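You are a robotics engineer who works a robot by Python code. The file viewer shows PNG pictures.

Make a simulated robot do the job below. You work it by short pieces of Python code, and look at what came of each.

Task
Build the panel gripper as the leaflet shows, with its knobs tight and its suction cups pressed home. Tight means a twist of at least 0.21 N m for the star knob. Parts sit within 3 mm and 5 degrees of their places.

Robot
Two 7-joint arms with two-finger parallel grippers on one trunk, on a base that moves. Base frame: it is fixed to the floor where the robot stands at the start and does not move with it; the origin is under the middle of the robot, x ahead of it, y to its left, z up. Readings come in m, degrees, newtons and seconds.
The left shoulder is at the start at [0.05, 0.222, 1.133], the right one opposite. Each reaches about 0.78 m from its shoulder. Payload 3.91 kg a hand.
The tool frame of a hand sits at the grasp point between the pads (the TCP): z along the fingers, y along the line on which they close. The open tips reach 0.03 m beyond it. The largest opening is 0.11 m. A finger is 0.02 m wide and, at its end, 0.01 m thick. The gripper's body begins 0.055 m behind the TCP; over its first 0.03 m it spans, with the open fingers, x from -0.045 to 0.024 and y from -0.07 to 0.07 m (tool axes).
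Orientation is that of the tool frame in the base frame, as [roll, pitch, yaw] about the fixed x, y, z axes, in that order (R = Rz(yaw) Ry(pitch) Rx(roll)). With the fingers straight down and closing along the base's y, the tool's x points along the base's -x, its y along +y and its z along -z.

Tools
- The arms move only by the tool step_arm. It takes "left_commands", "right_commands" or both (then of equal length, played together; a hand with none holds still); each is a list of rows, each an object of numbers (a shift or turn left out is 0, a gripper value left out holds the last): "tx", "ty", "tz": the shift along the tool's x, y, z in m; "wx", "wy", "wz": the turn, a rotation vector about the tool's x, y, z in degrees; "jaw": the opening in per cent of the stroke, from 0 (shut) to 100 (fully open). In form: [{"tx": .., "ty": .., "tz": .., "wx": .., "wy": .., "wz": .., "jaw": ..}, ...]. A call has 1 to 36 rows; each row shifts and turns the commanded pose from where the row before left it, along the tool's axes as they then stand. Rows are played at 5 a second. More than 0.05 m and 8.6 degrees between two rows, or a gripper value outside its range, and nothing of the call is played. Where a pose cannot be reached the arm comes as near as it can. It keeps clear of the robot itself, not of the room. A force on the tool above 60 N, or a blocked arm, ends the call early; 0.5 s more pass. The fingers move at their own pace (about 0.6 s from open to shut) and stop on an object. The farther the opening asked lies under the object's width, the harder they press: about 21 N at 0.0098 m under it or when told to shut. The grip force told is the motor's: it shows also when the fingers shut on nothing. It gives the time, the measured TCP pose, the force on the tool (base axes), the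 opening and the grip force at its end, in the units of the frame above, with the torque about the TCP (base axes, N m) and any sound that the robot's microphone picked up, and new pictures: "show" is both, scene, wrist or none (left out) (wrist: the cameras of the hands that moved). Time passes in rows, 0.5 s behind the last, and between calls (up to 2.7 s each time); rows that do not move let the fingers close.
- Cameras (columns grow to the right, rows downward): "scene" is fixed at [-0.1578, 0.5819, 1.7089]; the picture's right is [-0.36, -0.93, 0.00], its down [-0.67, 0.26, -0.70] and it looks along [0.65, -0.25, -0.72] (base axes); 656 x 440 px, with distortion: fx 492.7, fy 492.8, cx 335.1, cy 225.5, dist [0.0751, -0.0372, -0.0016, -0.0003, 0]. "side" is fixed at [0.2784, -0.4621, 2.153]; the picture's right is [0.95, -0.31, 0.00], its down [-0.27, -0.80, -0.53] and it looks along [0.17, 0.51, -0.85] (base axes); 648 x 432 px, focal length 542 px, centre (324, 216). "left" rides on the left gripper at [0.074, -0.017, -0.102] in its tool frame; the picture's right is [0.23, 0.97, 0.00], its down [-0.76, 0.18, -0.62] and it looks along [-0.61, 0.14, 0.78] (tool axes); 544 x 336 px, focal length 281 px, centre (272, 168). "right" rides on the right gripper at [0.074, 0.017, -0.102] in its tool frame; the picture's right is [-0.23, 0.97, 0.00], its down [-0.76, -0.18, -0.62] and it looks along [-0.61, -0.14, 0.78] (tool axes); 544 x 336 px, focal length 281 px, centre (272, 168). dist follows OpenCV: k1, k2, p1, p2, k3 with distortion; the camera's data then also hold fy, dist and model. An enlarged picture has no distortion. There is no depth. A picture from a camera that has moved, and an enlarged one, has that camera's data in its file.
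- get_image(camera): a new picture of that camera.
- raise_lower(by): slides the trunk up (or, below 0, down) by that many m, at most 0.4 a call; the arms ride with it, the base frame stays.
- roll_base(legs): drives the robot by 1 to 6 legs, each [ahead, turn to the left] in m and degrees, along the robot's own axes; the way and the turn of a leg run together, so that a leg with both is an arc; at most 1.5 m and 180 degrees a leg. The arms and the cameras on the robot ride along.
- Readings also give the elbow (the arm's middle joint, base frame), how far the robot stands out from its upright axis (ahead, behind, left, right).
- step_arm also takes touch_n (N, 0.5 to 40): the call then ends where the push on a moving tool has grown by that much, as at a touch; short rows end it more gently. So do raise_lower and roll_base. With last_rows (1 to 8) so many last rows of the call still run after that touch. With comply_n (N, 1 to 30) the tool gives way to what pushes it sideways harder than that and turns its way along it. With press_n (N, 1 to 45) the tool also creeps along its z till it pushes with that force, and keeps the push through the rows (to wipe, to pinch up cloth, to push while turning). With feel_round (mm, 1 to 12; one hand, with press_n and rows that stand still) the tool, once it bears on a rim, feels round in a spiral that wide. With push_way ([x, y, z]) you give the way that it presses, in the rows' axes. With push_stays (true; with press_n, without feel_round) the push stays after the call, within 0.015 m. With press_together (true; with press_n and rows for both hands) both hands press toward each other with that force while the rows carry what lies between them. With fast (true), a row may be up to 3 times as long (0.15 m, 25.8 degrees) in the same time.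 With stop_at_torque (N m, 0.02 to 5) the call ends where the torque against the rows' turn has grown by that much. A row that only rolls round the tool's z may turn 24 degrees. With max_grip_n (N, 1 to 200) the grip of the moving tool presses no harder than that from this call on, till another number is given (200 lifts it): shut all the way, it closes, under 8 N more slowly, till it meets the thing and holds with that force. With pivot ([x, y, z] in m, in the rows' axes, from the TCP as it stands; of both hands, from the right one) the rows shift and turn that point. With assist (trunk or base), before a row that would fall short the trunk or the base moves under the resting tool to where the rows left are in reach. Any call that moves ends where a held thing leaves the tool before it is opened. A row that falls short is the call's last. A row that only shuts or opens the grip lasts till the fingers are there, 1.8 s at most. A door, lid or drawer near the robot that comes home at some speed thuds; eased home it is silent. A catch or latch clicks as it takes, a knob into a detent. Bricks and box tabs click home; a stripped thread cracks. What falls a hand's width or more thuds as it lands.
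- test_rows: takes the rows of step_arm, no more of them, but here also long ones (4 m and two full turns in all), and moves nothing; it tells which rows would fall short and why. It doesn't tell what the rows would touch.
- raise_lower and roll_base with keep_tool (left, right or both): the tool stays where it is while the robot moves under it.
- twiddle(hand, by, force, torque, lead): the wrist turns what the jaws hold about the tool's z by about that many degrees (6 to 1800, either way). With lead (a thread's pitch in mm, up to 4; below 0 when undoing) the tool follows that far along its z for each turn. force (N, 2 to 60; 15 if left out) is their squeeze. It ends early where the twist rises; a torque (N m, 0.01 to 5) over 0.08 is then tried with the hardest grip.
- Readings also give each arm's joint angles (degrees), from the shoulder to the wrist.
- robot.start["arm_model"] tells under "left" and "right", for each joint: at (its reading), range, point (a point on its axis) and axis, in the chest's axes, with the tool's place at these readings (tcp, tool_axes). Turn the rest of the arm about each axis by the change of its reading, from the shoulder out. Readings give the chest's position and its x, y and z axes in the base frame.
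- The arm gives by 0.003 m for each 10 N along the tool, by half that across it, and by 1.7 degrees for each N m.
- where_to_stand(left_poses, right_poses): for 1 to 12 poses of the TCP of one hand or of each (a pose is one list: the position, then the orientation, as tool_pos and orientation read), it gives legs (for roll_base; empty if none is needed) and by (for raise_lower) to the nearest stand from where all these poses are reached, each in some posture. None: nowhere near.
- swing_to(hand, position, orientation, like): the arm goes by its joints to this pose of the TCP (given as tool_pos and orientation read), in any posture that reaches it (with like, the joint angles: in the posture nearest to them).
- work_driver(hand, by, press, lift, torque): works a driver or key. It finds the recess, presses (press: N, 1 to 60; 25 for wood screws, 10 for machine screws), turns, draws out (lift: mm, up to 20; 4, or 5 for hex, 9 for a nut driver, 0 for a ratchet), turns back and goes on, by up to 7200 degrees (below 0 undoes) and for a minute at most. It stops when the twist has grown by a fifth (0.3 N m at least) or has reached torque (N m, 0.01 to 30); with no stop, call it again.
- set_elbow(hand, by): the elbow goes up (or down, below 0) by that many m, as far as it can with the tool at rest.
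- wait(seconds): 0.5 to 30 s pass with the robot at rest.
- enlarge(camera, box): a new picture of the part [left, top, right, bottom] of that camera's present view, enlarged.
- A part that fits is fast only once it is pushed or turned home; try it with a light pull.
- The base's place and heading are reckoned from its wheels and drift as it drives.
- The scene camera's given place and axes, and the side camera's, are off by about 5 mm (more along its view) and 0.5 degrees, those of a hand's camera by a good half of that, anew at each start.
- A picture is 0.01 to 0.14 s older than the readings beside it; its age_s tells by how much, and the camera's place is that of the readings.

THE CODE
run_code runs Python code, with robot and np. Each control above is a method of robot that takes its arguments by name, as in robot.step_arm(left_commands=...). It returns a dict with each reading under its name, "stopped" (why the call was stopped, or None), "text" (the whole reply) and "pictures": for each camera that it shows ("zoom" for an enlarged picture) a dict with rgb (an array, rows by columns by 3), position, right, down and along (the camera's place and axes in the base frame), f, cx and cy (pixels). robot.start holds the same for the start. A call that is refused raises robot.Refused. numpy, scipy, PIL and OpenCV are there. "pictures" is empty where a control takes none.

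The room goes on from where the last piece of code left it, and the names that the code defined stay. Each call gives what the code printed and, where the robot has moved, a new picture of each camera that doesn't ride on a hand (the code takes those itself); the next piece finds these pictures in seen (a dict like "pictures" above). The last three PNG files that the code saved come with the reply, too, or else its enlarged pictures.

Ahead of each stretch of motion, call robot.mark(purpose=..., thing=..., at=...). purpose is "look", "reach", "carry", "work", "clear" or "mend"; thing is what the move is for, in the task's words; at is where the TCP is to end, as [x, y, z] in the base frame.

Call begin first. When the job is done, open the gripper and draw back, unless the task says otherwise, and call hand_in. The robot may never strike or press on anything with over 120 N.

Request:
begin()

```text
The code runs in /workdir/runs/start0.
clock: 0.0
left_tool_pos: [0.2933, 0.3718, 1.1741]
left_orientation: [180.0, 0.2, -180.0]
left_wrist_force: [0.4, -0.7, 0.3]
left_torque: [0.02, 0.01, 0.0]
left_grip_width: 0.1102
left_grip_force: 0.0
left_joint angles: [13.0, 121.4, 13.1, 110.1, 129.1, -101.9, 24.6]
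left_elbow: [0.0342, 0.4699, 1.2893]
right_tool_pos: [0.3355, 0.0605, 1.1847]
right_orientation: [180.0, -0.1, -180.0]
right_wrist_force: [0.2, 0.0, -0.5]
right_torque: [-0.01, 0.05, 0.01]
right_grip_width: 0.1099
right_grip_force: 0.1
right_joint angles: [111.1, -0.9, -66.0, 81.8, 109.5, -115.0, 91.6]
right_elbow: [0.3228, -0.1999, 1.2478]
trunk travel left (down, up): [-0.375, 0.107]
robot x, y, heading: [0.001, -0.005, 0.2]
stands out: [0.394, 0.293, 0.546, 0.293]
chest position: [-0.0003, 0.0011, 1.1343]
chest axes: [[1.0, 0.0, 0.0], [0.0, 1.0, 0.0], [0.0, 0.0, 1.0]]
at 0 s; pictures: scene, side
```

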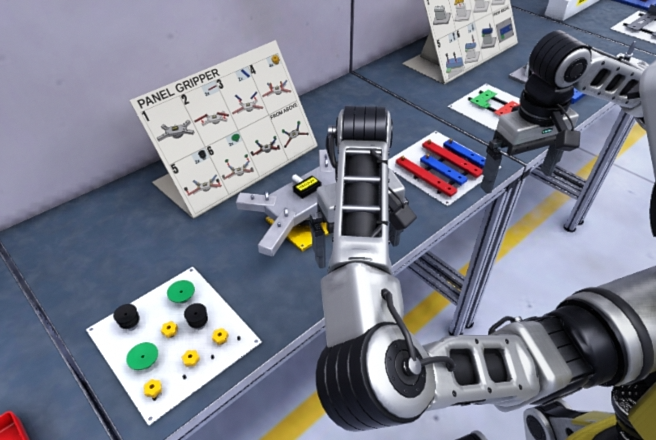

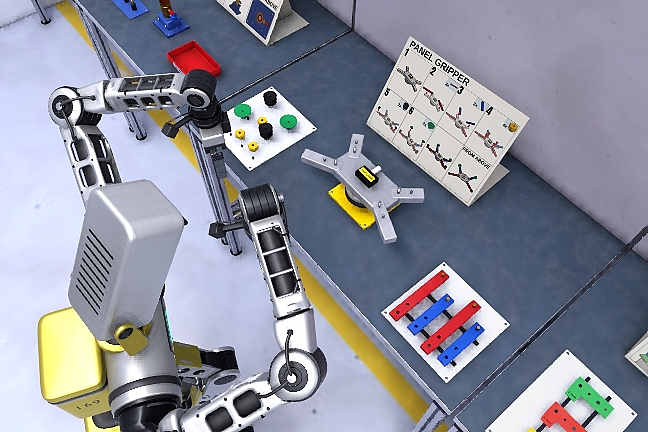

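```python
print(robot.start.keys())
for k,v in robot.start.items():
    if k not in('pictures','text'): print(k,v)
from PIL import Image
def sv(p,name):
    Image.fromarray(np.asarray(p['rgb']).astype('uint8')).save(name)
r=robot.enlarge(camera='scene',box=[120,30,330,220]); 
print(r['text']); print({k:v for k,v in r['pictures']['zoom'].items() if k!='rgb'}, r['pictures']['zoom']['rgb'].shape)
sv(r['pictures']['zoom'],'a.png')
r=robot.enlarge(camera='side',box=[360,30,540,210]); sv(r['pictures']['zoom'],'b.png')
```

```text
dict_keys(['stopped', 'text', 'clock', 'left_tool_pos', 'left_orientation', 'left_wrist_force', 'left_torque', 'left_grip_width', 'left_grip_force', 'left_joint angles', 'left_elbow', 'right_tool_pos', 'right_orientation', 'right_wrist_force', 'right_torque', 'right_grip_width', 'right_grip_force', 'right_joint angles', 'right_elbow', 'trunk travel left (down, up)', 'robot x, y, heading', 'stands out', 'chest position', 'chest axes', 'pictures', 'arm_model'])
stopped None
clock 0.0
left_tool_pos [0.2933, 0.3718, 1.1741]
left_orientation [180.0, 0.2, -180.0]
left_wrist_force [0.4, -0.7, 0.3]
left_torque [0.02, 0.01, 0.0]
left_grip_width 0.1102
left_grip_force 0.0
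left_joint angles [13.0, 121.4, 13.1, 110.1, 129.1, -101.9, 24.6]
left_elbow [0.0342, 0.4699, 1.2893]
right_tool_pos [0.3355, 0.0605, 1.1847]
right_orientation [180.0, -0.1, -180.0]
right_wrist_force [0.2, 0.0, -0.5]
right_torque [-0.01, 0.05, 0.01]
right_grip_width 0.1099
right_grip_force 0.1
right_joint angles [111.1, -0.9, -66.0, 81.8, 109.5, -115.0, 91.6]
right_elbow [0.3228, -0.1999, 1.2478]
trunk travel left (down, up) [-0.375, 0.107]
robot x, y, heading [0.001, -0.005, 0.2]
stands out [0.394, 0.293, 0.546, 0.293]
chest position [-0.0003, 0.0011, 1.1343]
chest axes [[1.0, 0.0, 0.0], [0.0, 1.0, 0.0], [0.0, 0.0, 1.0]]
arm_model {'left': {'at': [13.05, 121.42, 13.09, 110.14, 129.1, -101.94, 24.55], 'range': [[-66.0, 170.0], [-23.0, 147.0], [-147.0, 147.0], [2.0, 144.0], [-164.0, 164.0], [-115.0, 115.0], [-172.0, 172.0]], 'point': [[0.05, 0.1578, 0.0], [0.05, 0.2222, 0.0], [0.0395, 0.2984, 0.0453], [0.0331, 0.4739, 0.1593], [0.1192, 0.4518, 0.1908], [0.2935, 0.3725, 0.2317], [0.2936, 0.3725, 0.1767]], 'axis': [[0.0, -1.0, 0.0], [0.9742, 0.0, 0.2258], [0.1177, -0.8534, -0.5078], [0.4083, 0.5077, -0.7586], [-0.8904, 0.4046, -0.2085], [-0.4136, -0.9105, -0.0006], [-0.0017, 0.0001, 1.0]], 'slides': [False, False, False, False, False, False, False], 'tcp': [0.2939, 0.3725, 0.0417], 'tool_axes': [[-1.0, -0.0021, -0.0017], [-0.0021, 1.0, -0.0001], [0.0017, -0.0001, -1.0]]}, 'right': {'at': [111.1, -0.9, -65.96, 81.76, 109.5, -115.0, 91.56], 'range': [[-66.0, 170.0], [-23.0, 147.0], [-147.0, 147.0], [2.0, 144.0], [-164.0, 164.0], [-115.0, 115.0], [-172.0, 172.0]], 'point': [[0.05, -0.1578, 0.0], [0.05, -0.2222, 0.0], [0.1333, -0.2208, 0.0321], [0.3244, -0.1993, 0.1146], [0.3411, -0.1181, 0.1596], [0.3362, 0.0593, 0.2424], [0.3362, 0.0593, 0.1874]], 'axis': [[0.0, -1.0, 0.0], [0.36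, 0.0, -0.933], [0.9328, 0.0157, 0.3599], [-0.3228, -0.4073, 0.8543], [-0.0246, 0.906, 0.4226], [0.9996, 0.0272, 0.0], [0.0, 0.0, -1.0]], 'slides': [False, False, False, False, False, False, False], 'tcp': [0.3362, 0.0593, 0.0524], 'tool_axes': [[-1.0, 0.0, 0.0], [0.0, 1.0, 0.0], [0.0, 0.0, -1.0]]}}
2.36 times; it has an f, cx and cy of its own
{'position': array([-0.1578,  0.5819,  1.7089]), 'right': array([-0.361 , -0.9325,  0.    ]), 'down': array([-0.667 ,  0.2583, -0.6988]), 'along': array([ 0.6517, -0.2523, -0.7153]), 'f': 1164.9, 'cx': 584.8, 'cy': 456.2, 'age_s': 0.032} (444, 656, 3)
at 0 s; pictures: a.png, b.png
```

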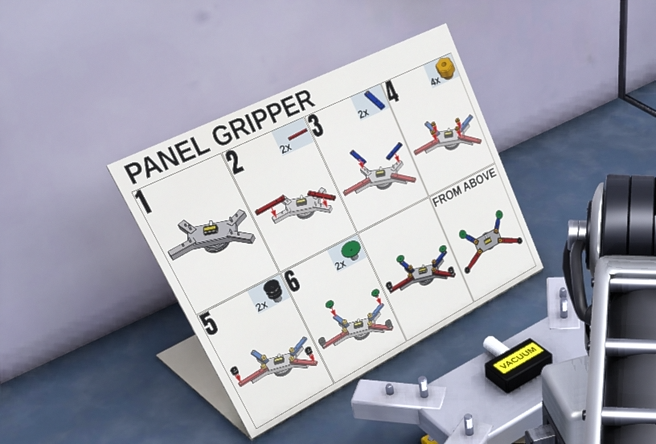

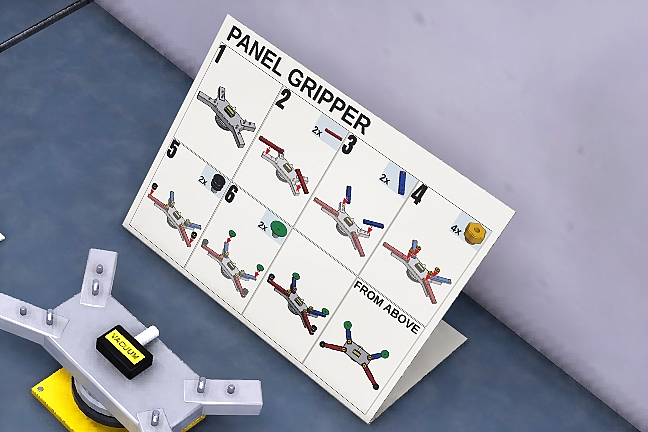

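```python
def zoom(cam,box,name=None):
    r=robot.enlarge(camera=cam,box=box); p=r['pictures']['zoom']
    if name: sv(p,name)
    return p
def big(p,name,s=2):
    im=Image.fromarray(np.asarray(p['rgb']).astype('uint8')); im.resize((im.width*s,im.height*s),Image.LANCZOS).save(name)
big(zoom('scene',[140,85,240,152]),'a.png')
big(zoom('scene',[215,48,315,125]),'b.png')
big(zoom('scene',[165,125,265,200]),'c.png')
```

```text
at 0 s; pictures: a.png, b.png, c.png
```

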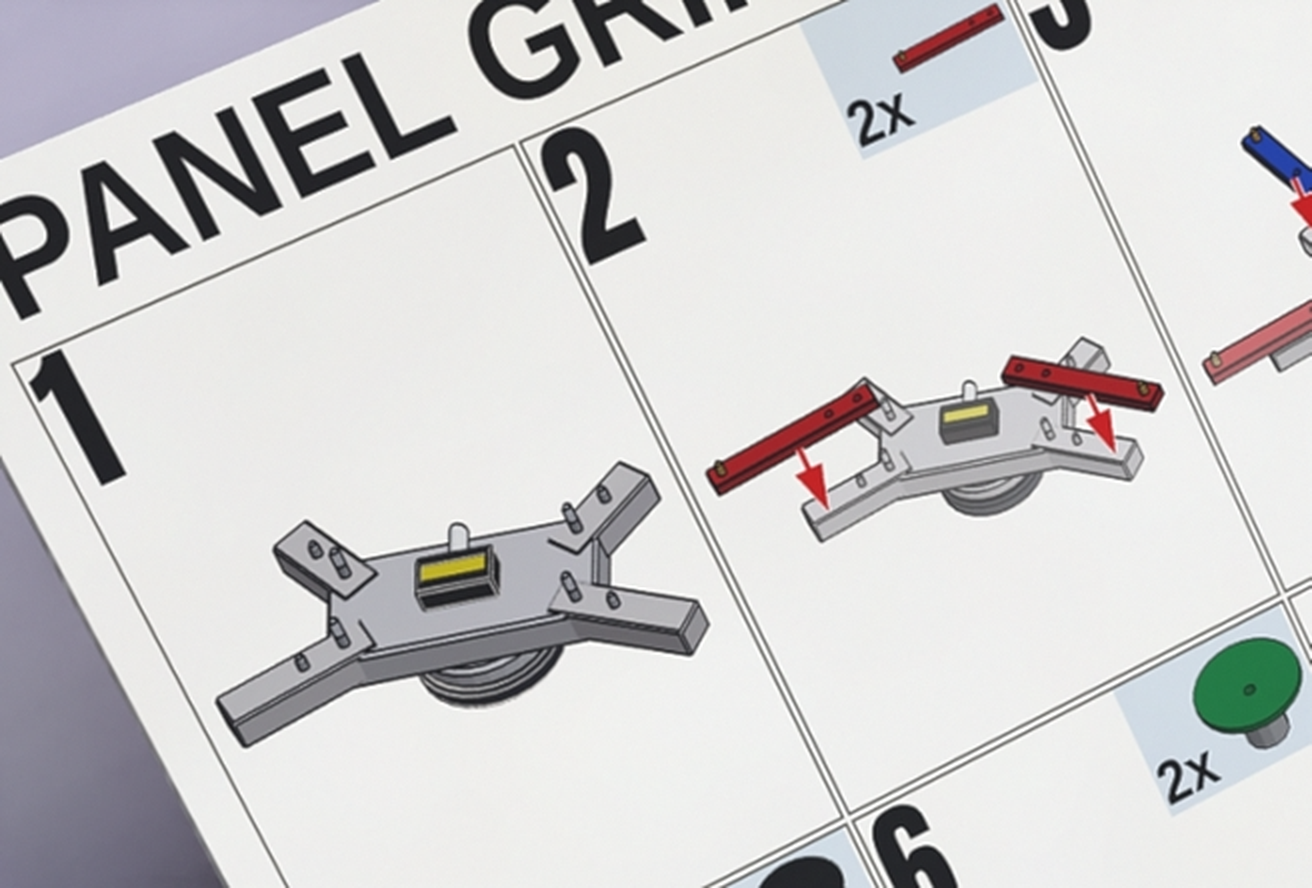

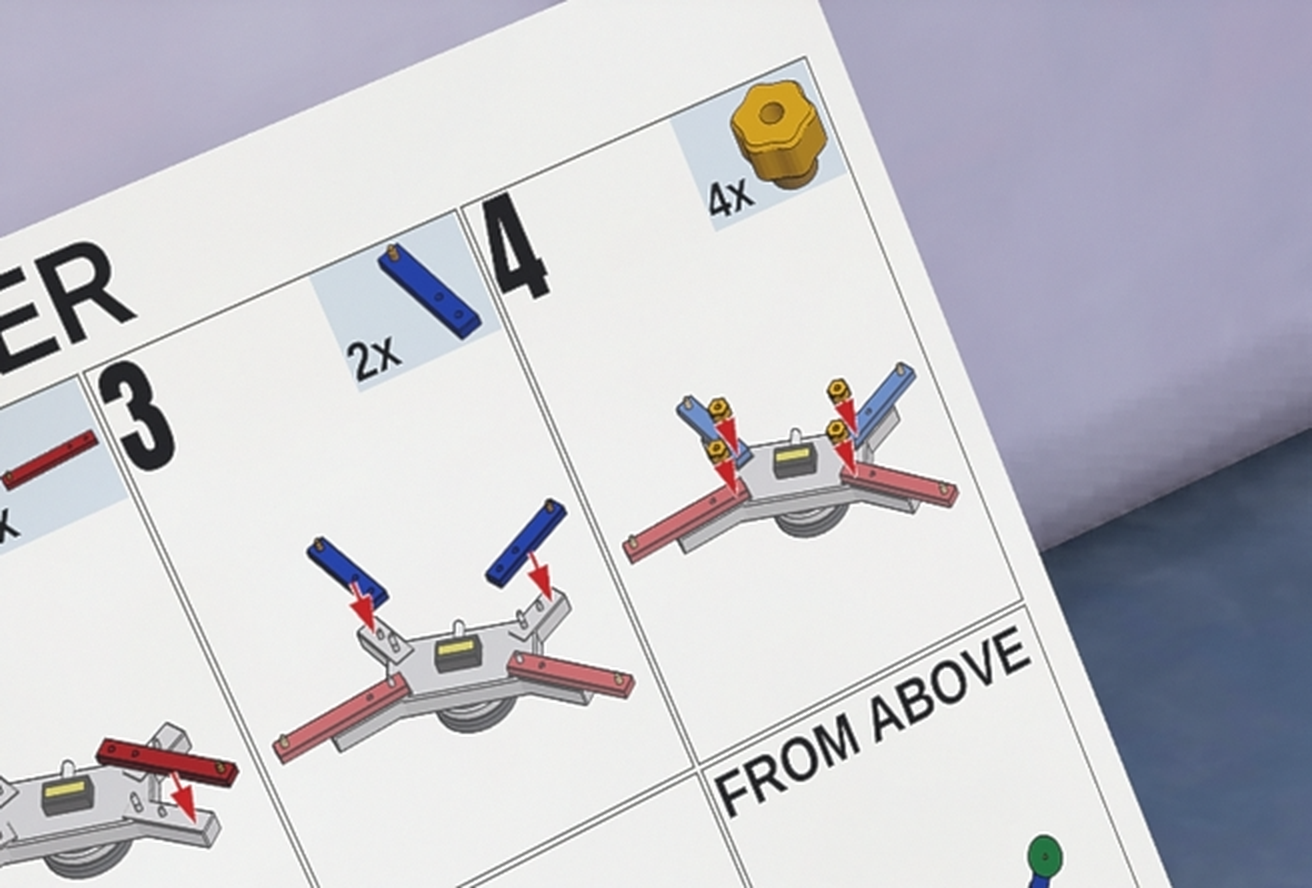

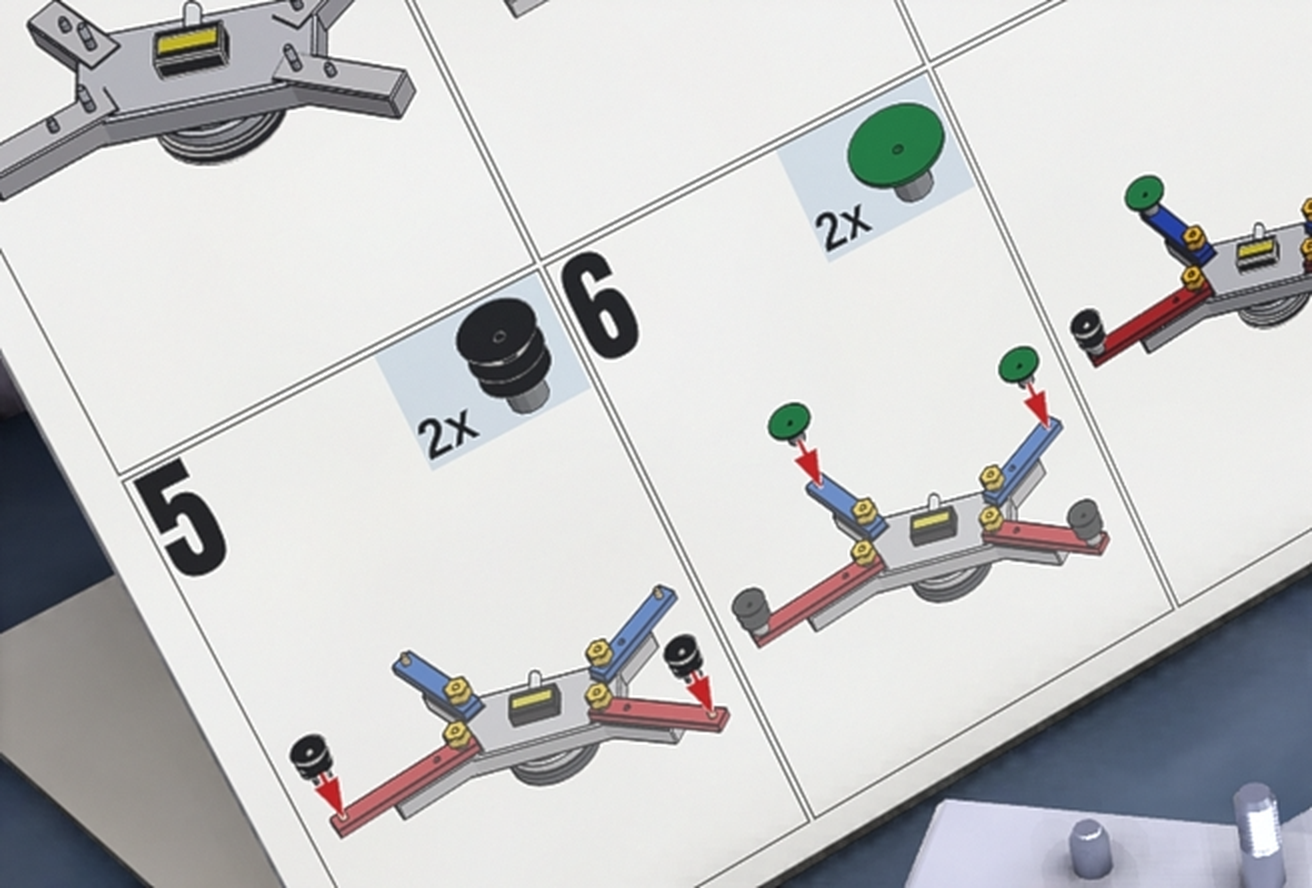

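```python
big(zoom('scene',[235,100,320,165]),'a.png')
big(zoom('side',[420,135,510,200]),'b.png')
big(zoom('side',[420,80,525,150]),'c.png')
```

```text
at 0 s; pictures: a.png, b.png, c.png
```

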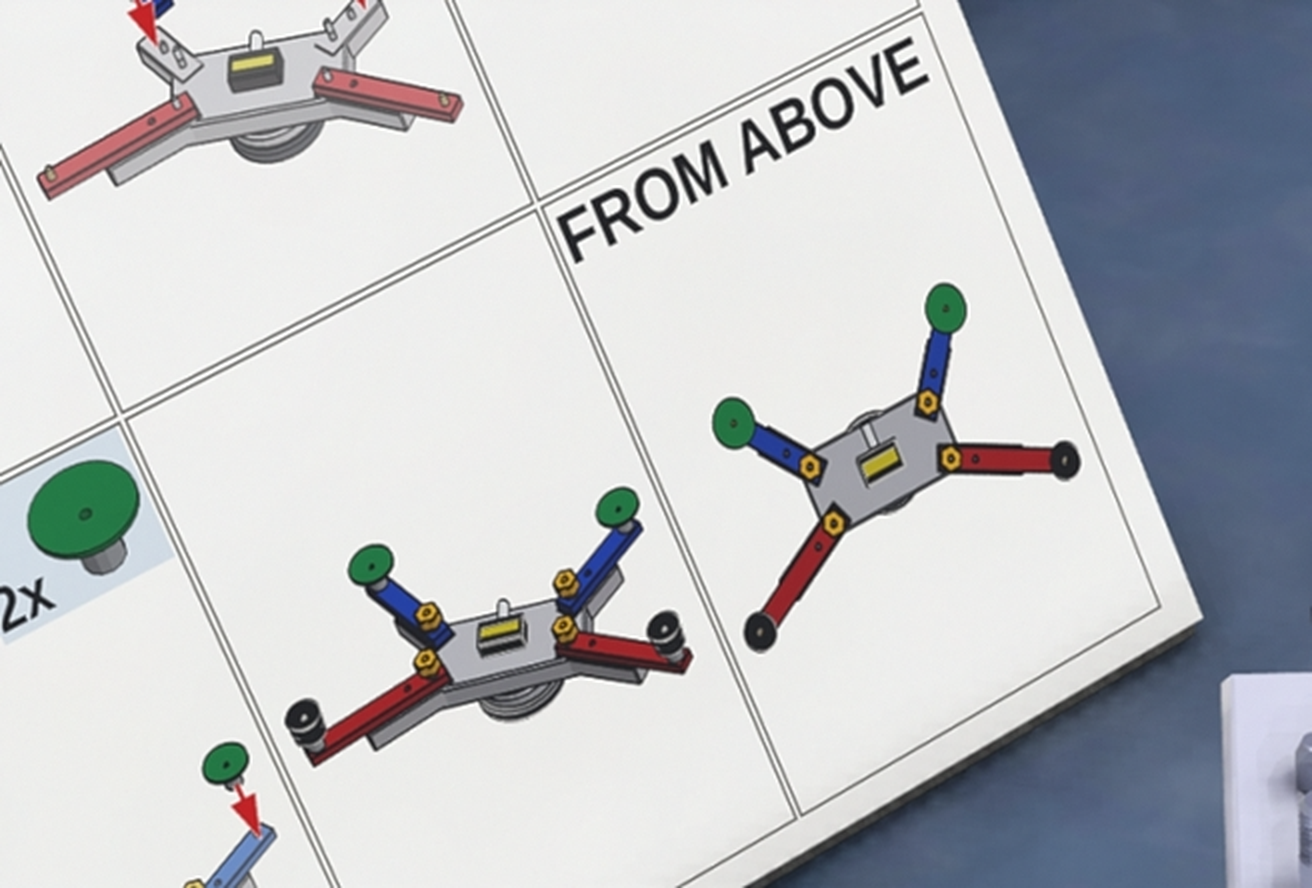

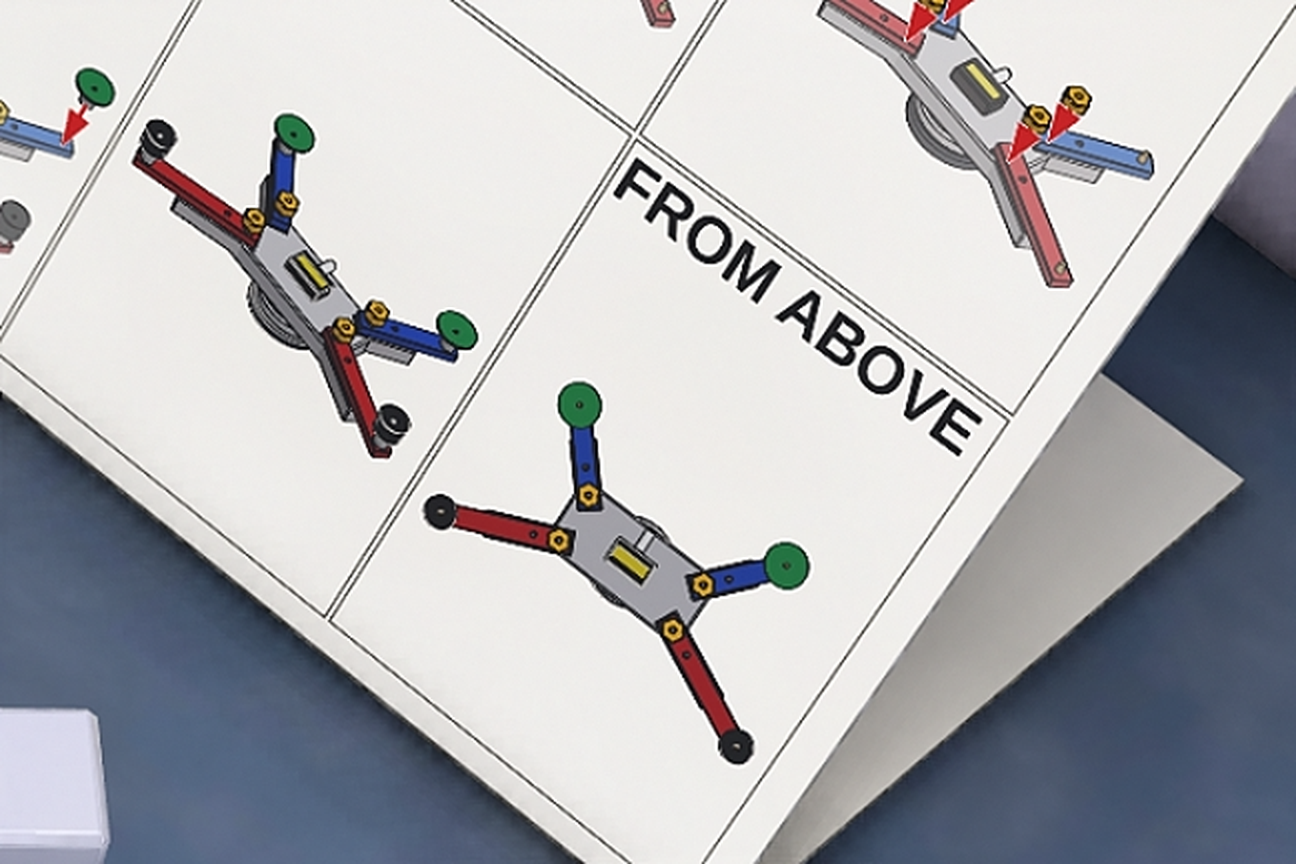

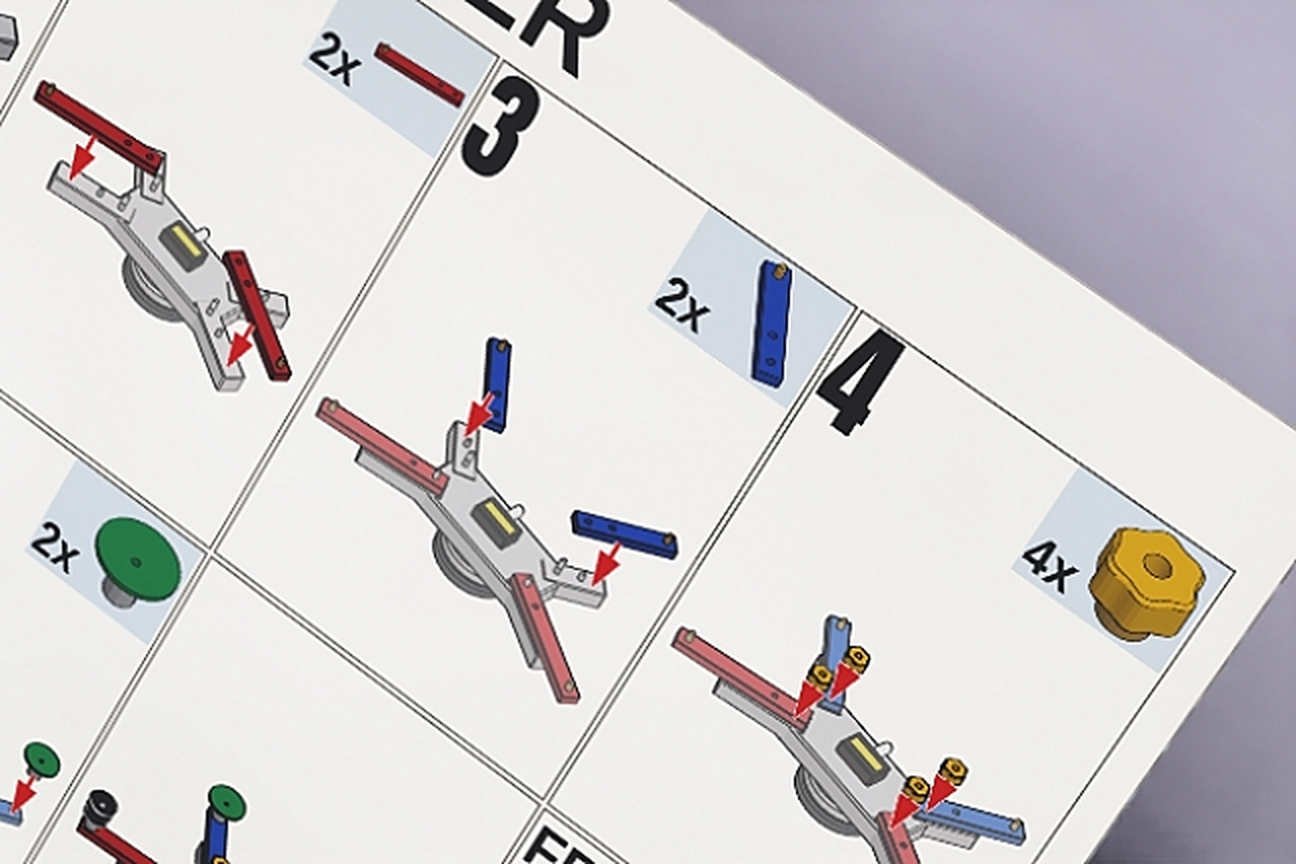

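```python
big(zoom('side',[290,125,440,250]),'a.png')
big(zoom('side',[375,255,515,385]),'b.png')
big(zoom('side',[210,80,325,175]),'c.png')
```

```text
at 0 s; pictures: a.png, b.png, c.png
```

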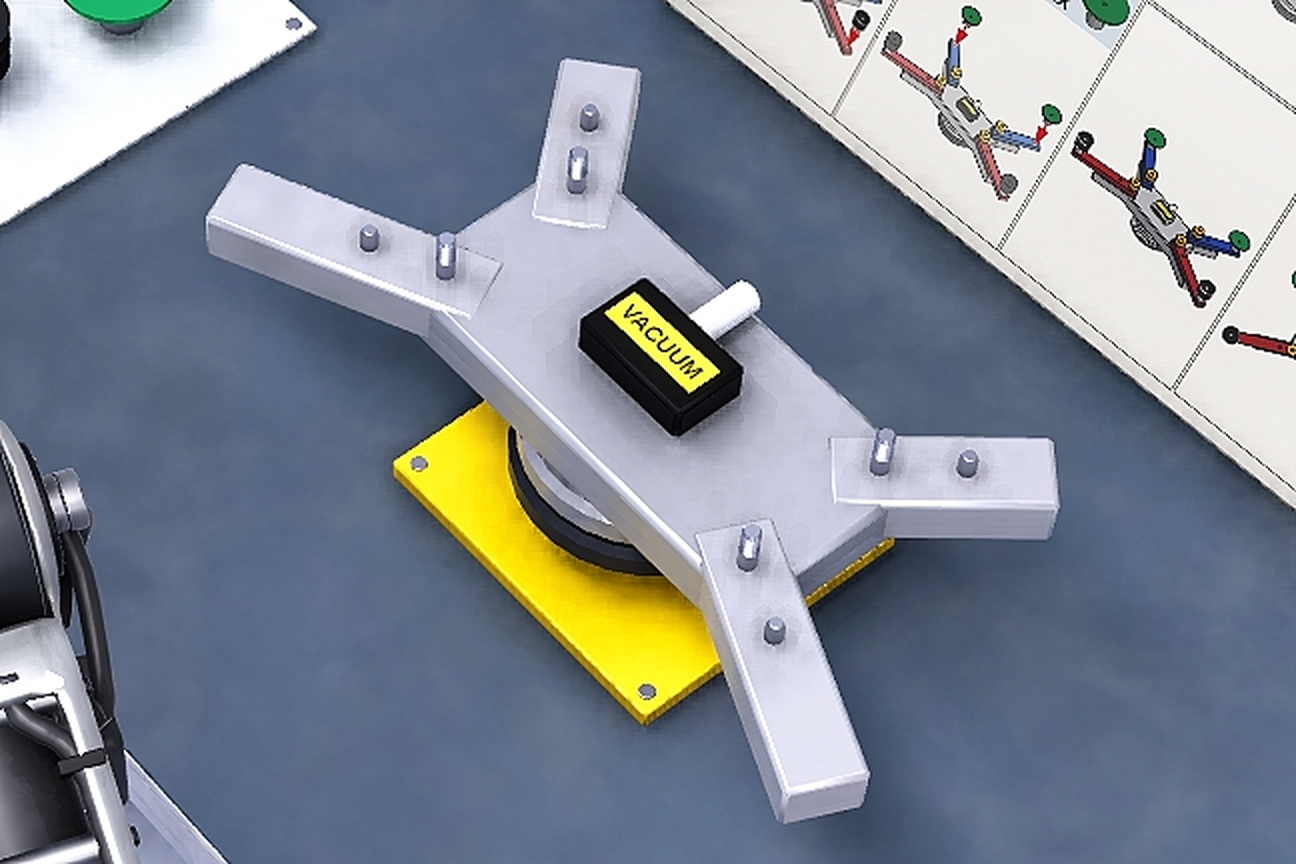

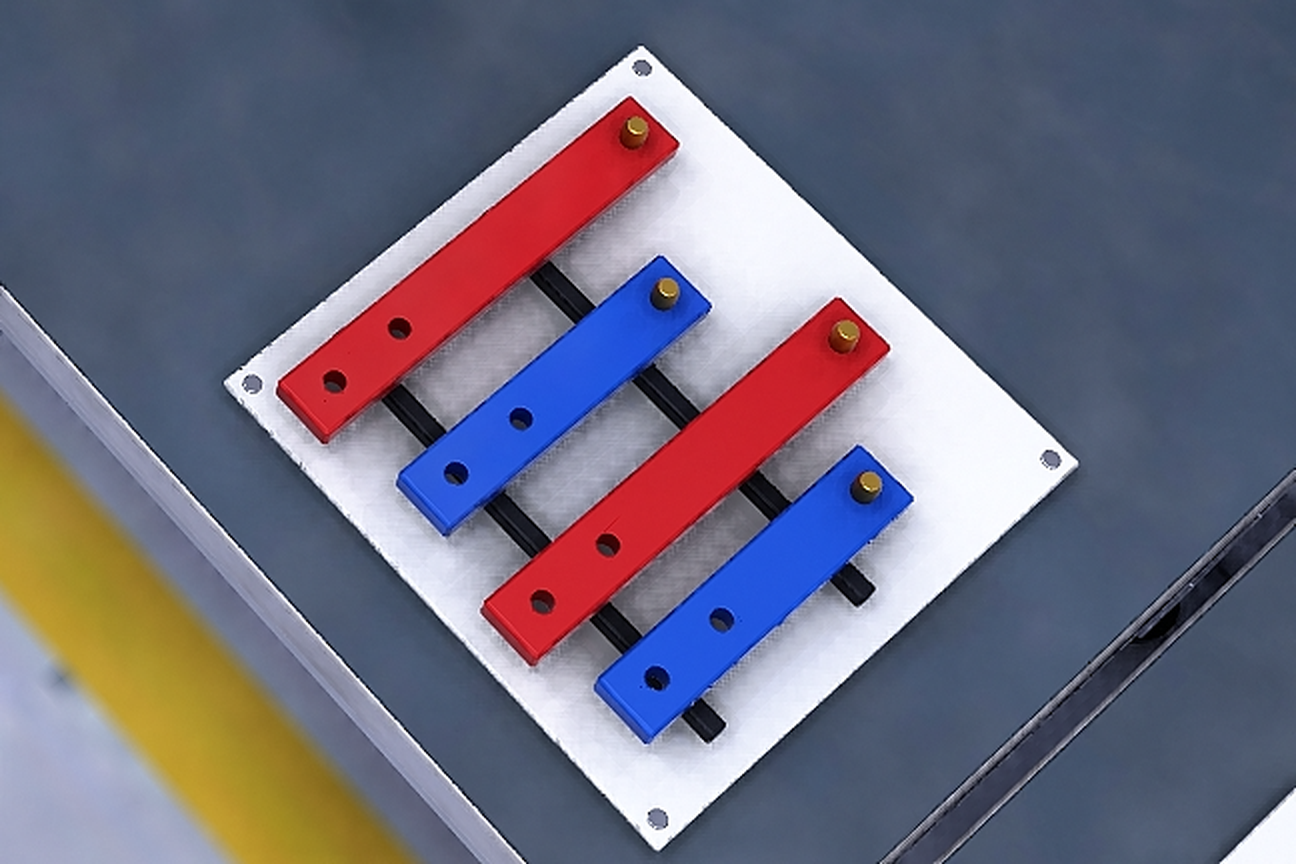

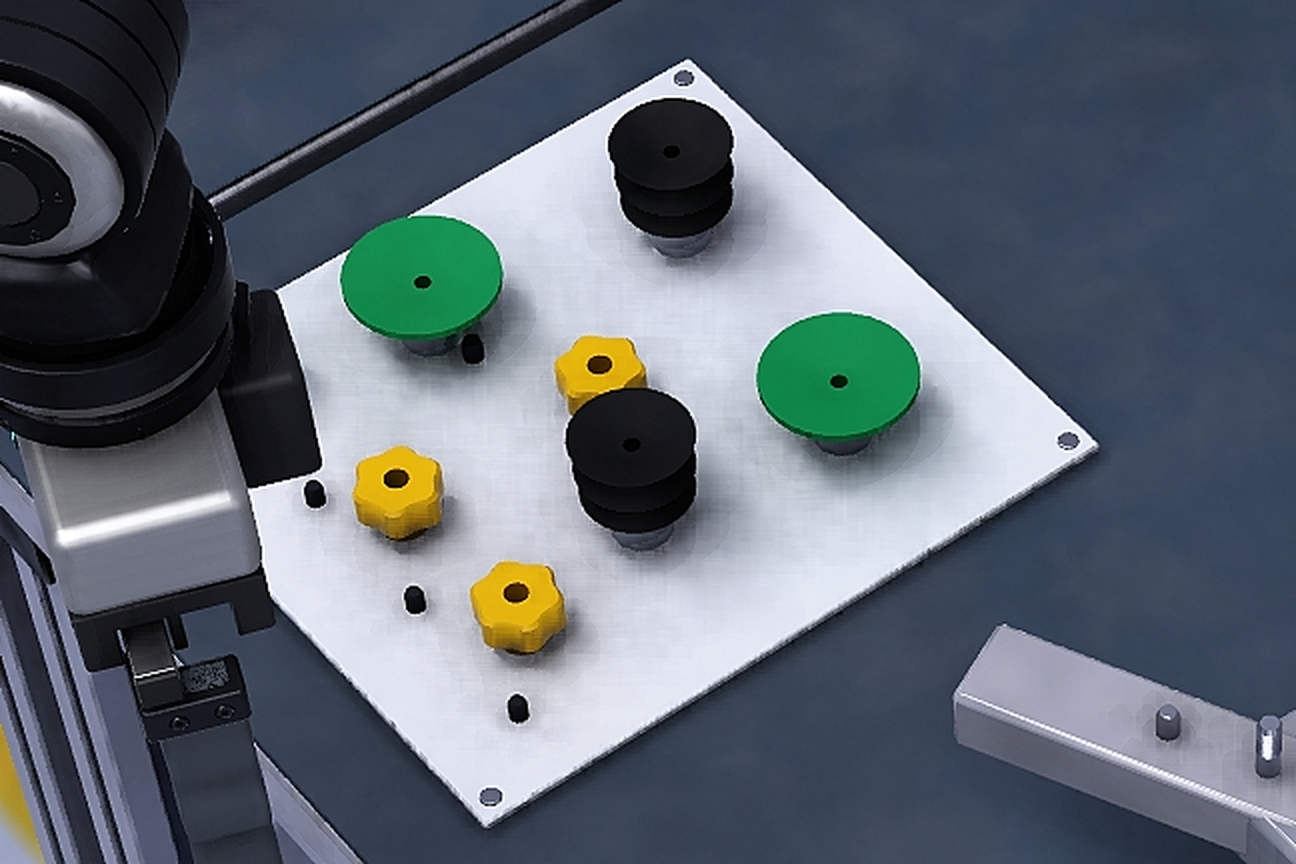

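```python
Z={}
Z['sc_hub']=zoom('scene',[225,145,345,265]); big(Z['sc_hub'],'a.png')
Z['sc_arm']=zoom('scene',[380,120,500,215]); big(Z['sc_arm'],'b.png')
Z['sc_kn']=zoom('scene',[80,260,270,430]); big(Z['sc_kn'],'c.png')
Z['si_hub']=zoom('side',[290,125,440,250]);Z['si_arm']=zoom('side',[375,255,515,385]);Z['si_kn']=zoom('side',[210,80,325,175])
for k,p in Z.items(): print(k,{a:b for a,b in p.items() if a!='rgb'},p['rgb'].shape)
```

```text
sc_hub {'position': array([-0.1578,  0.5819,  1.7089]), 'right': array([-0.361 , -0.9325,  0.    ]), 'down': array([-0.667 ,  0.2583, -0.6988]), 'along': array([ 0.6517, -0.2523, -0.7153]), 'f': 1826.0, 'cx': 512.8, 'cy': 297.4, 'age_s': 0.032} (444, 656, 3)
sc_arm {'position': array([-0.1578,  0.5819,  1.7089]), 'right': array([-0.361 , -0.9325,  0.    ]), 'down': array([-0.667 ,  0.2583, -0.6988]), 'along': array([ 0.6517, -0.2523, -0.7153]), 'f': 2308.9, 'cx': -160.2, 'cy': 492.0, 'age_s': 0.032} (444, 656, 3)
sc_kn {'position': array([-0.1578,  0.5819,  1.7089]), 'right': array([-0.361 , -0.9325,  0.    ]), 'down': array([-0.667 ,  0.2583, -0.6988]), 'along': array([ 0.6517, -0.2523, -0.7153]), 'f': 1300.4, 'cx': 743.7, 'cy': -90.2, 'age_s': 0.032} (444, 656, 3)
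si_hub {'position': array([ 0.2784, -0.4621,  2.153 ]), 'right': array([ 0.9496, -0.3136,  0.    ]), 'down': array([-0.2651, -0.8027, -0.5342]), 'along': array([ 0.1675,  0.5073, -0.8453]), 'f': 1871.6, 'cx': 182.3, 'cy': 314.5, 'age_s': 0.027} (432, 648, 3)
si_arm {'position': array([ 0.2784, -0.4621,  2.153 ]), 'right': array([ 0.9496, -0.3136,  0.    ]), 'down': array([-0.2651, -0.8027, -0.5342]), 'along': array([ 0.1675,  0.5073, -0.8453]), 'f': 1799.6, 'cx': -78.1, 'cy': -129.6, 'age_s': 0.027} (432, 648, 3)
si_kn {'position': array([ 0.2784, -0.4621,  2.153 ]), 'right': array([ 0.9496, -0.3136,  0.    ]), 'down': array([-0.2651, -0.8027, -0.5342]), 'along': array([ 0.1675,  0.5073, -0.8453]), 'f': 2462.6, 'cx': 580.9, 'cy': 618.4, 'age_s': 0.027} (432, 648, 3)
at 0 s; pictures: a.png, b.png, c.png
```

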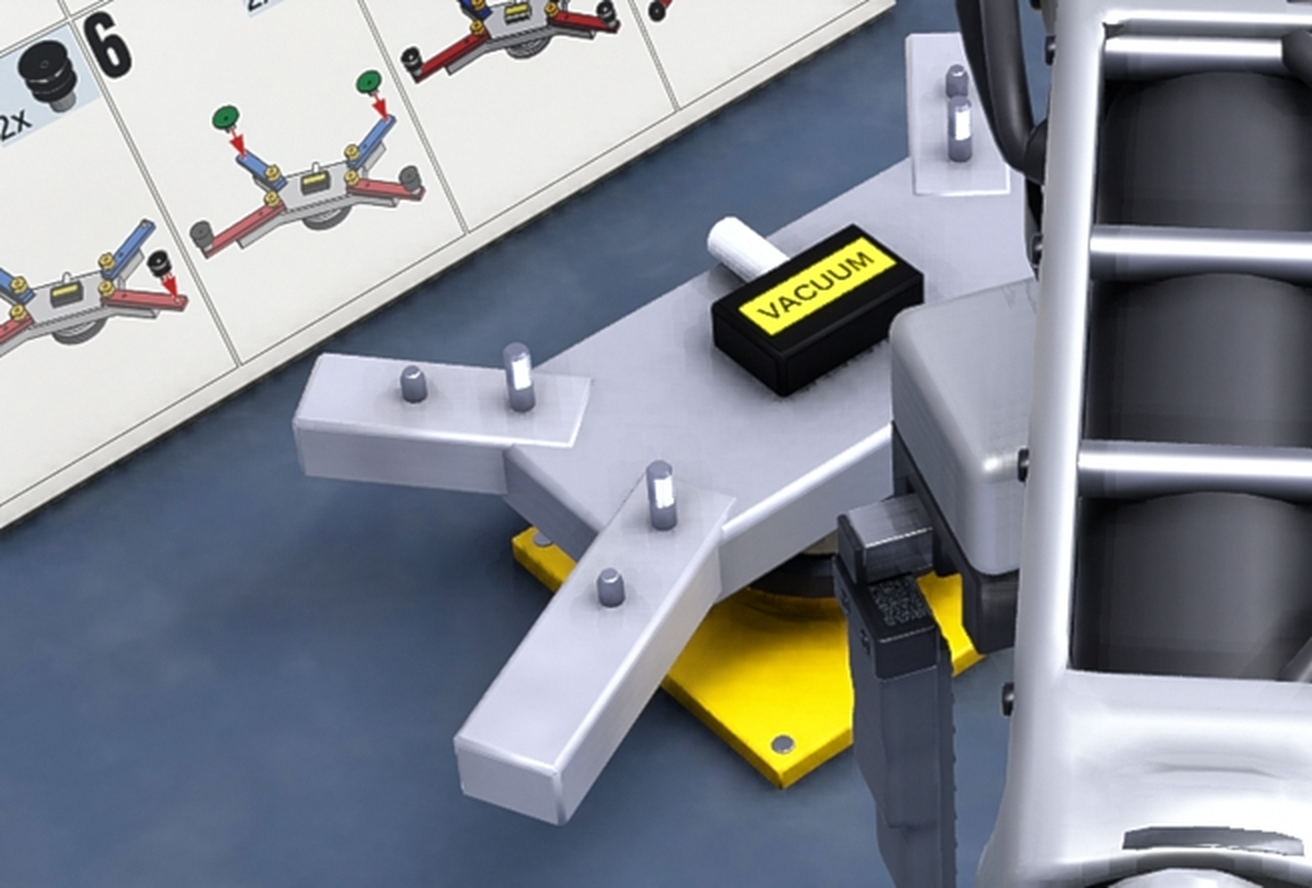

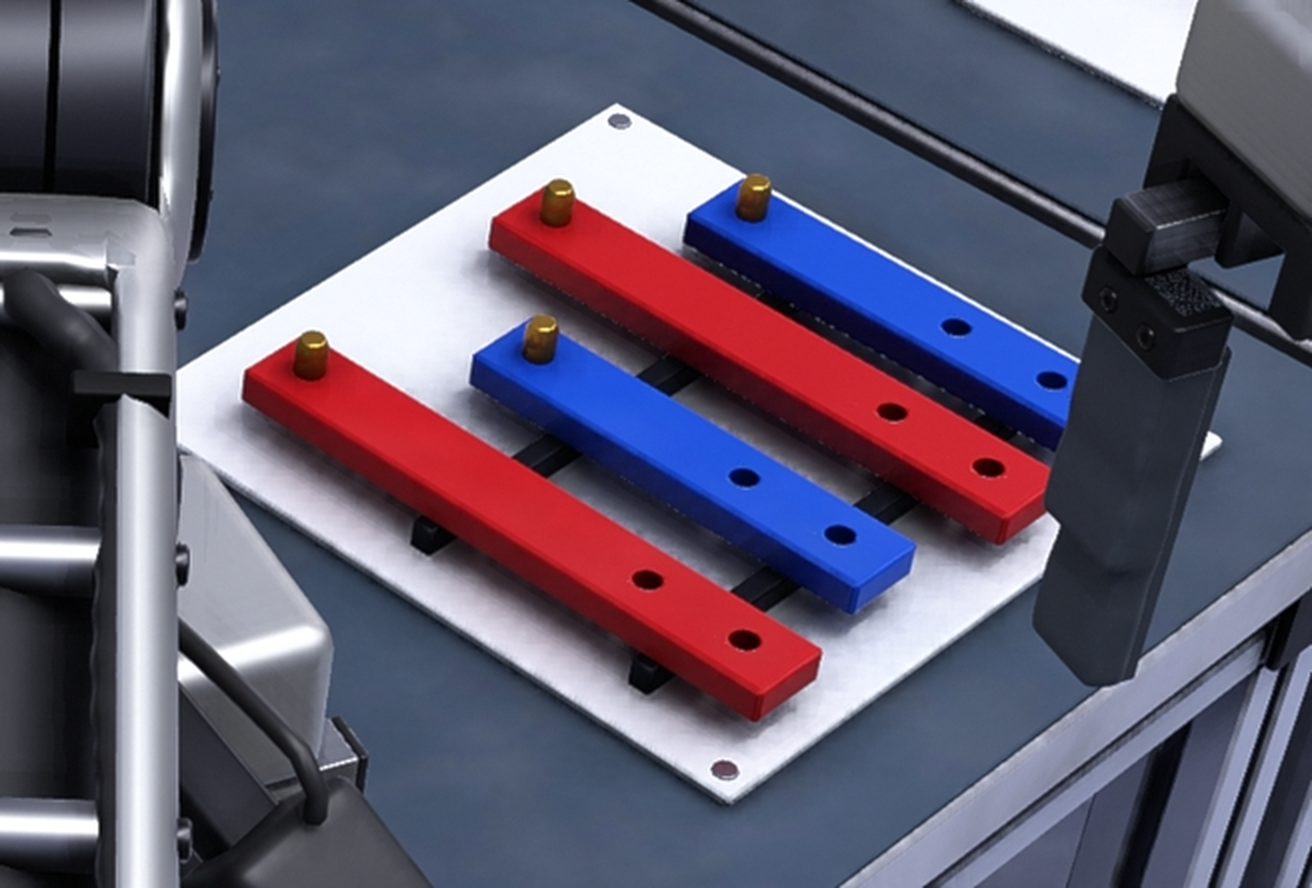

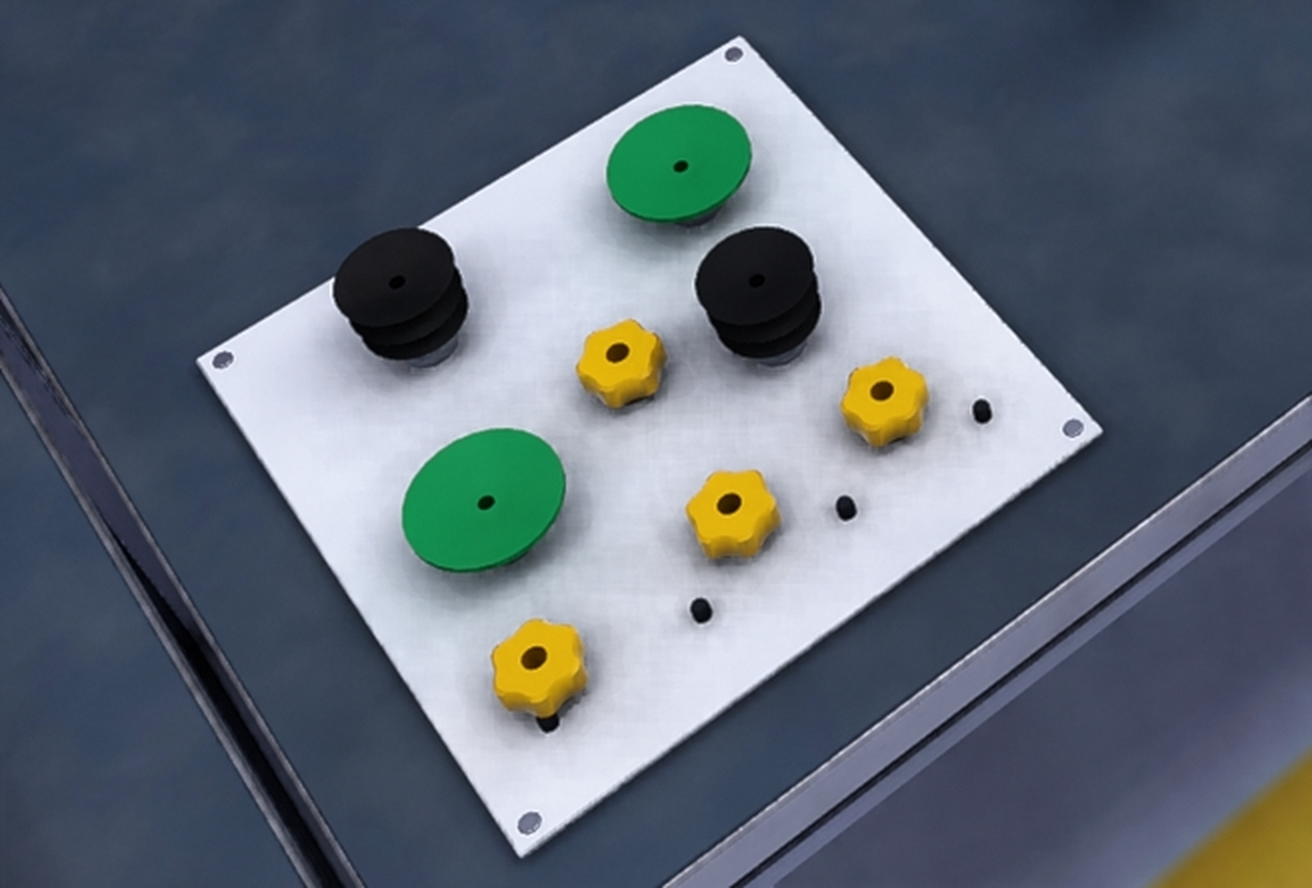

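```python
def ray(p,u,v):
    d=np.array(p['along'])+np.array(p['right'])*(u-p['cx'])/p['f']+np.array(p['down'])*(v-p['cy'])/p['f']
    return np.array(p['position']),d/np.linalg.norm(d)
def proj(p,X):
    d=np.asarray(X)-np.array(p['position']); z=d@np.array(p['along'])
    return np.stack([p['cx']+p['f']*(d@np.array(p['right']))/z,p['cy']+p['f']*(d@np.array(p['down']))/z],-1)
def tri(rays):
    A=np.zeros((3,3));b=np.zeros(3)
    for o,d in rays:
        M=np.eye(3)-np.outer(d,d);A+=M;b+=M@o
    X=np.linalg.solve(A,b)
    return X,[np.linalg.norm(np.cross(X-o,d)) for o,d in rays]
def onz(p,u,v,z):
    o,d=ray(p,u,v);return o+d*(z-o[2])/d[2]
np.set_printoptions(precision=4,suppress=True,linewidth=160)
C={
'hub':{'FL_stud_top':((517,349),(578,152)),'FL_pin_top':((412,372),(590,110)),'NL_stud_top':((659,467),(446,238)),'NL_pin_top':((610,575),(369,231)),
 'FR_stud_top':((960,101),(885,434)),'FR_pin_top':((957,70),(968,456)),'yscrew':((783,744),(419,463)),
 'NL_c1':((455,741),(244,165)),'NL_c2':((556,768),(208,214)),'FLc':((321,354),(641,69)),'FLc2':((294,422),(563,59))},
'arm':{'R1h1':((744,640),(335,381)),'R1h2':((648,579),(399,327)),'R1pin':((311,339),(636,125)),
 'B1h1':((840,535),(456,472)),'B1h2':((744,477),(521,418)),'B1pin':((541,323),(667,287)),
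 'R2h1':((988,467),(542,601)),'R2h2':((892,411),(608,544)),'R2pin':((558,187),(847,330)),
 'B2h1':((1051,380),(657,678)),'B2h2':((956,327),(721,619)),'B2pin':((755,181),(869,480)),
 'scr1':((724,769),(252,383)),'scr2':((620,121),(1050,458))},
'kn':{'K1':((617,352),(599,364)),'K2':((882,390),(516,592)),'K3':((729,503),(396,478)),
 'G1':((680,166),(839,381)),'G2':((486,502),(422,282)),'S1':((397,282),(671,151)),'S2':((757,280),(632,444)),
 'scrA':((733,54),(1068,440)),'scrB':((222,359),(683,78)),'scrC':((1073,428),(491,796)),
 'pegA':((982,405),(517,701)),'pegB':((846,502),(414,593)),'pegC':((701,604),(314,487))}}
P0={}
for g,dd in C.items():
    for k,(a,b) in dd.items():
        X,e=tri([ray(Z['sc_'+g],a[0]/2,a[1]/2),ray(Z['si_'+g],b[0]/2,b[1]/2)])
        P0[k]=X;print(k,X,np.round(e[0]*2000,1))
```

```text
FL_stud_top [0.6624 0.43   0.978 ] 5.2
FL_pin_top [0.6792 0.4597 0.9643] 5.3
NL_stud_top [0.5977 0.4053 0.978 ] 4.8
NL_pin_top [0.5732 0.4284 0.9648] 4.4
FR_stud_top [0.7274 0.2635 0.9768] 4.1
FR_pin_top [0.7595 0.2525 0.9631] 3.5
yscrew [0.5789 0.3791 0.8665] 4.2
NL_c1 [0.5377 0.4852 0.9536] 5.2
NL_c2 [0.5152 0.4624 0.957 ] 5.9
FLc [0.7106 0.4822 0.953 ] 6.1
FLc2 [0.6814 0.4971 0.9542] 5.3
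R1h1 [ 0.6164 -0.0266  0.8791] 1.3
R1h2 [ 0.6475 -0.0144  0.8798] 1.6
R1pin [0.765  0.0308 0.8902] 1.6
B1h1 [ 0.6453 -0.074   0.879 ] 1.4
B1h2 [ 0.6769 -0.0621  0.879 ] 1.3
B1pin [ 0.7476 -0.0346  0.8899] 0.9
R2h1 [ 0.6558 -0.1288  0.8787] 0.6
R2h2 [ 0.6875 -0.1168  0.8788] 0.9
R2pin [ 0.8047 -0.0716  0.8894] 0.8
B2h1 [ 0.6836 -0.1677  0.8782] 0.4
B2h2 [ 0.7147 -0.1553  0.8785] 0.7
B2pin [ 0.7854 -0.1275  0.8899] 0.5
scr1 [ 0.5917 -0.0102  0.8581] 0.9
scr2 [ 0.8672 -0.1327  0.8569] 1.5
K1 [0.455  0.6916 0.8861] 6.0
K2 [0.4034 0.6035 0.8859] 5.1
K3 [0.3771 0.6634 0.8867] 5.5
G1 [0.5304 0.6562 0.8886] 5.9
G2 [0.4059 0.7427 0.891 ] 6.3
S1 [0.501  0.7608 0.9056] 7.1
S2 [0.4537 0.6365 0.9051] 5.9
scrA [0.6031 0.6286 0.8623] 6.1
scrB [0.5221 0.8345 0.8649] 7.1
scrC [0.3767 0.5414 0.8636] 4.6
pegA [0.3937 0.5707 0.8712] 5.1
pegB [0.3721 0.6257 0.8716] 5.5
pegC [0.3506 0.6807 0.8726] 5.9
at 0 s; pictures: none, as the robot has not moved
```

```python
L0=robot.get_image(camera='left')['pictures']['left']; R0=robot.get_image(camera='right')['pictures']['right']
big(L0,'a.png');big(R0,'b.png')
print({a:b for a,b in L0.items() if a!='rgb'});print({a:b for a,b in R0.items() if a!='rgb'})
big(zoom('side',[0,150,430,432]),'c.png')
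```

```text
{'position': array([0.2204, 0.3556, 1.2786]), 'right': array([-0.2287,  0.9735, -0.0004]), 'down': array([0.7603, 0.1789, 0.6245]), 'along': array([ 0.608 ,  0.1425, -0.7811]), 'f': 281.2, 'cx': 272.0, 'cy': 168.0, 'age_s': 0.046}
{'position': array([0.2608, 0.0772, 1.2869]), 'right': array([ 0.227 ,  0.9739, -0.0009]), 'down': array([ 0.7605, -0.1766,  0.6248]), 'along': array([ 0.6083, -0.1425, -0.7808]), 'f': 281.2, 'cx': 272.0, 'cy': 168.0, 'age_s': 0.022}
at 0 s; pictures: a.png, b.png, c.png
```

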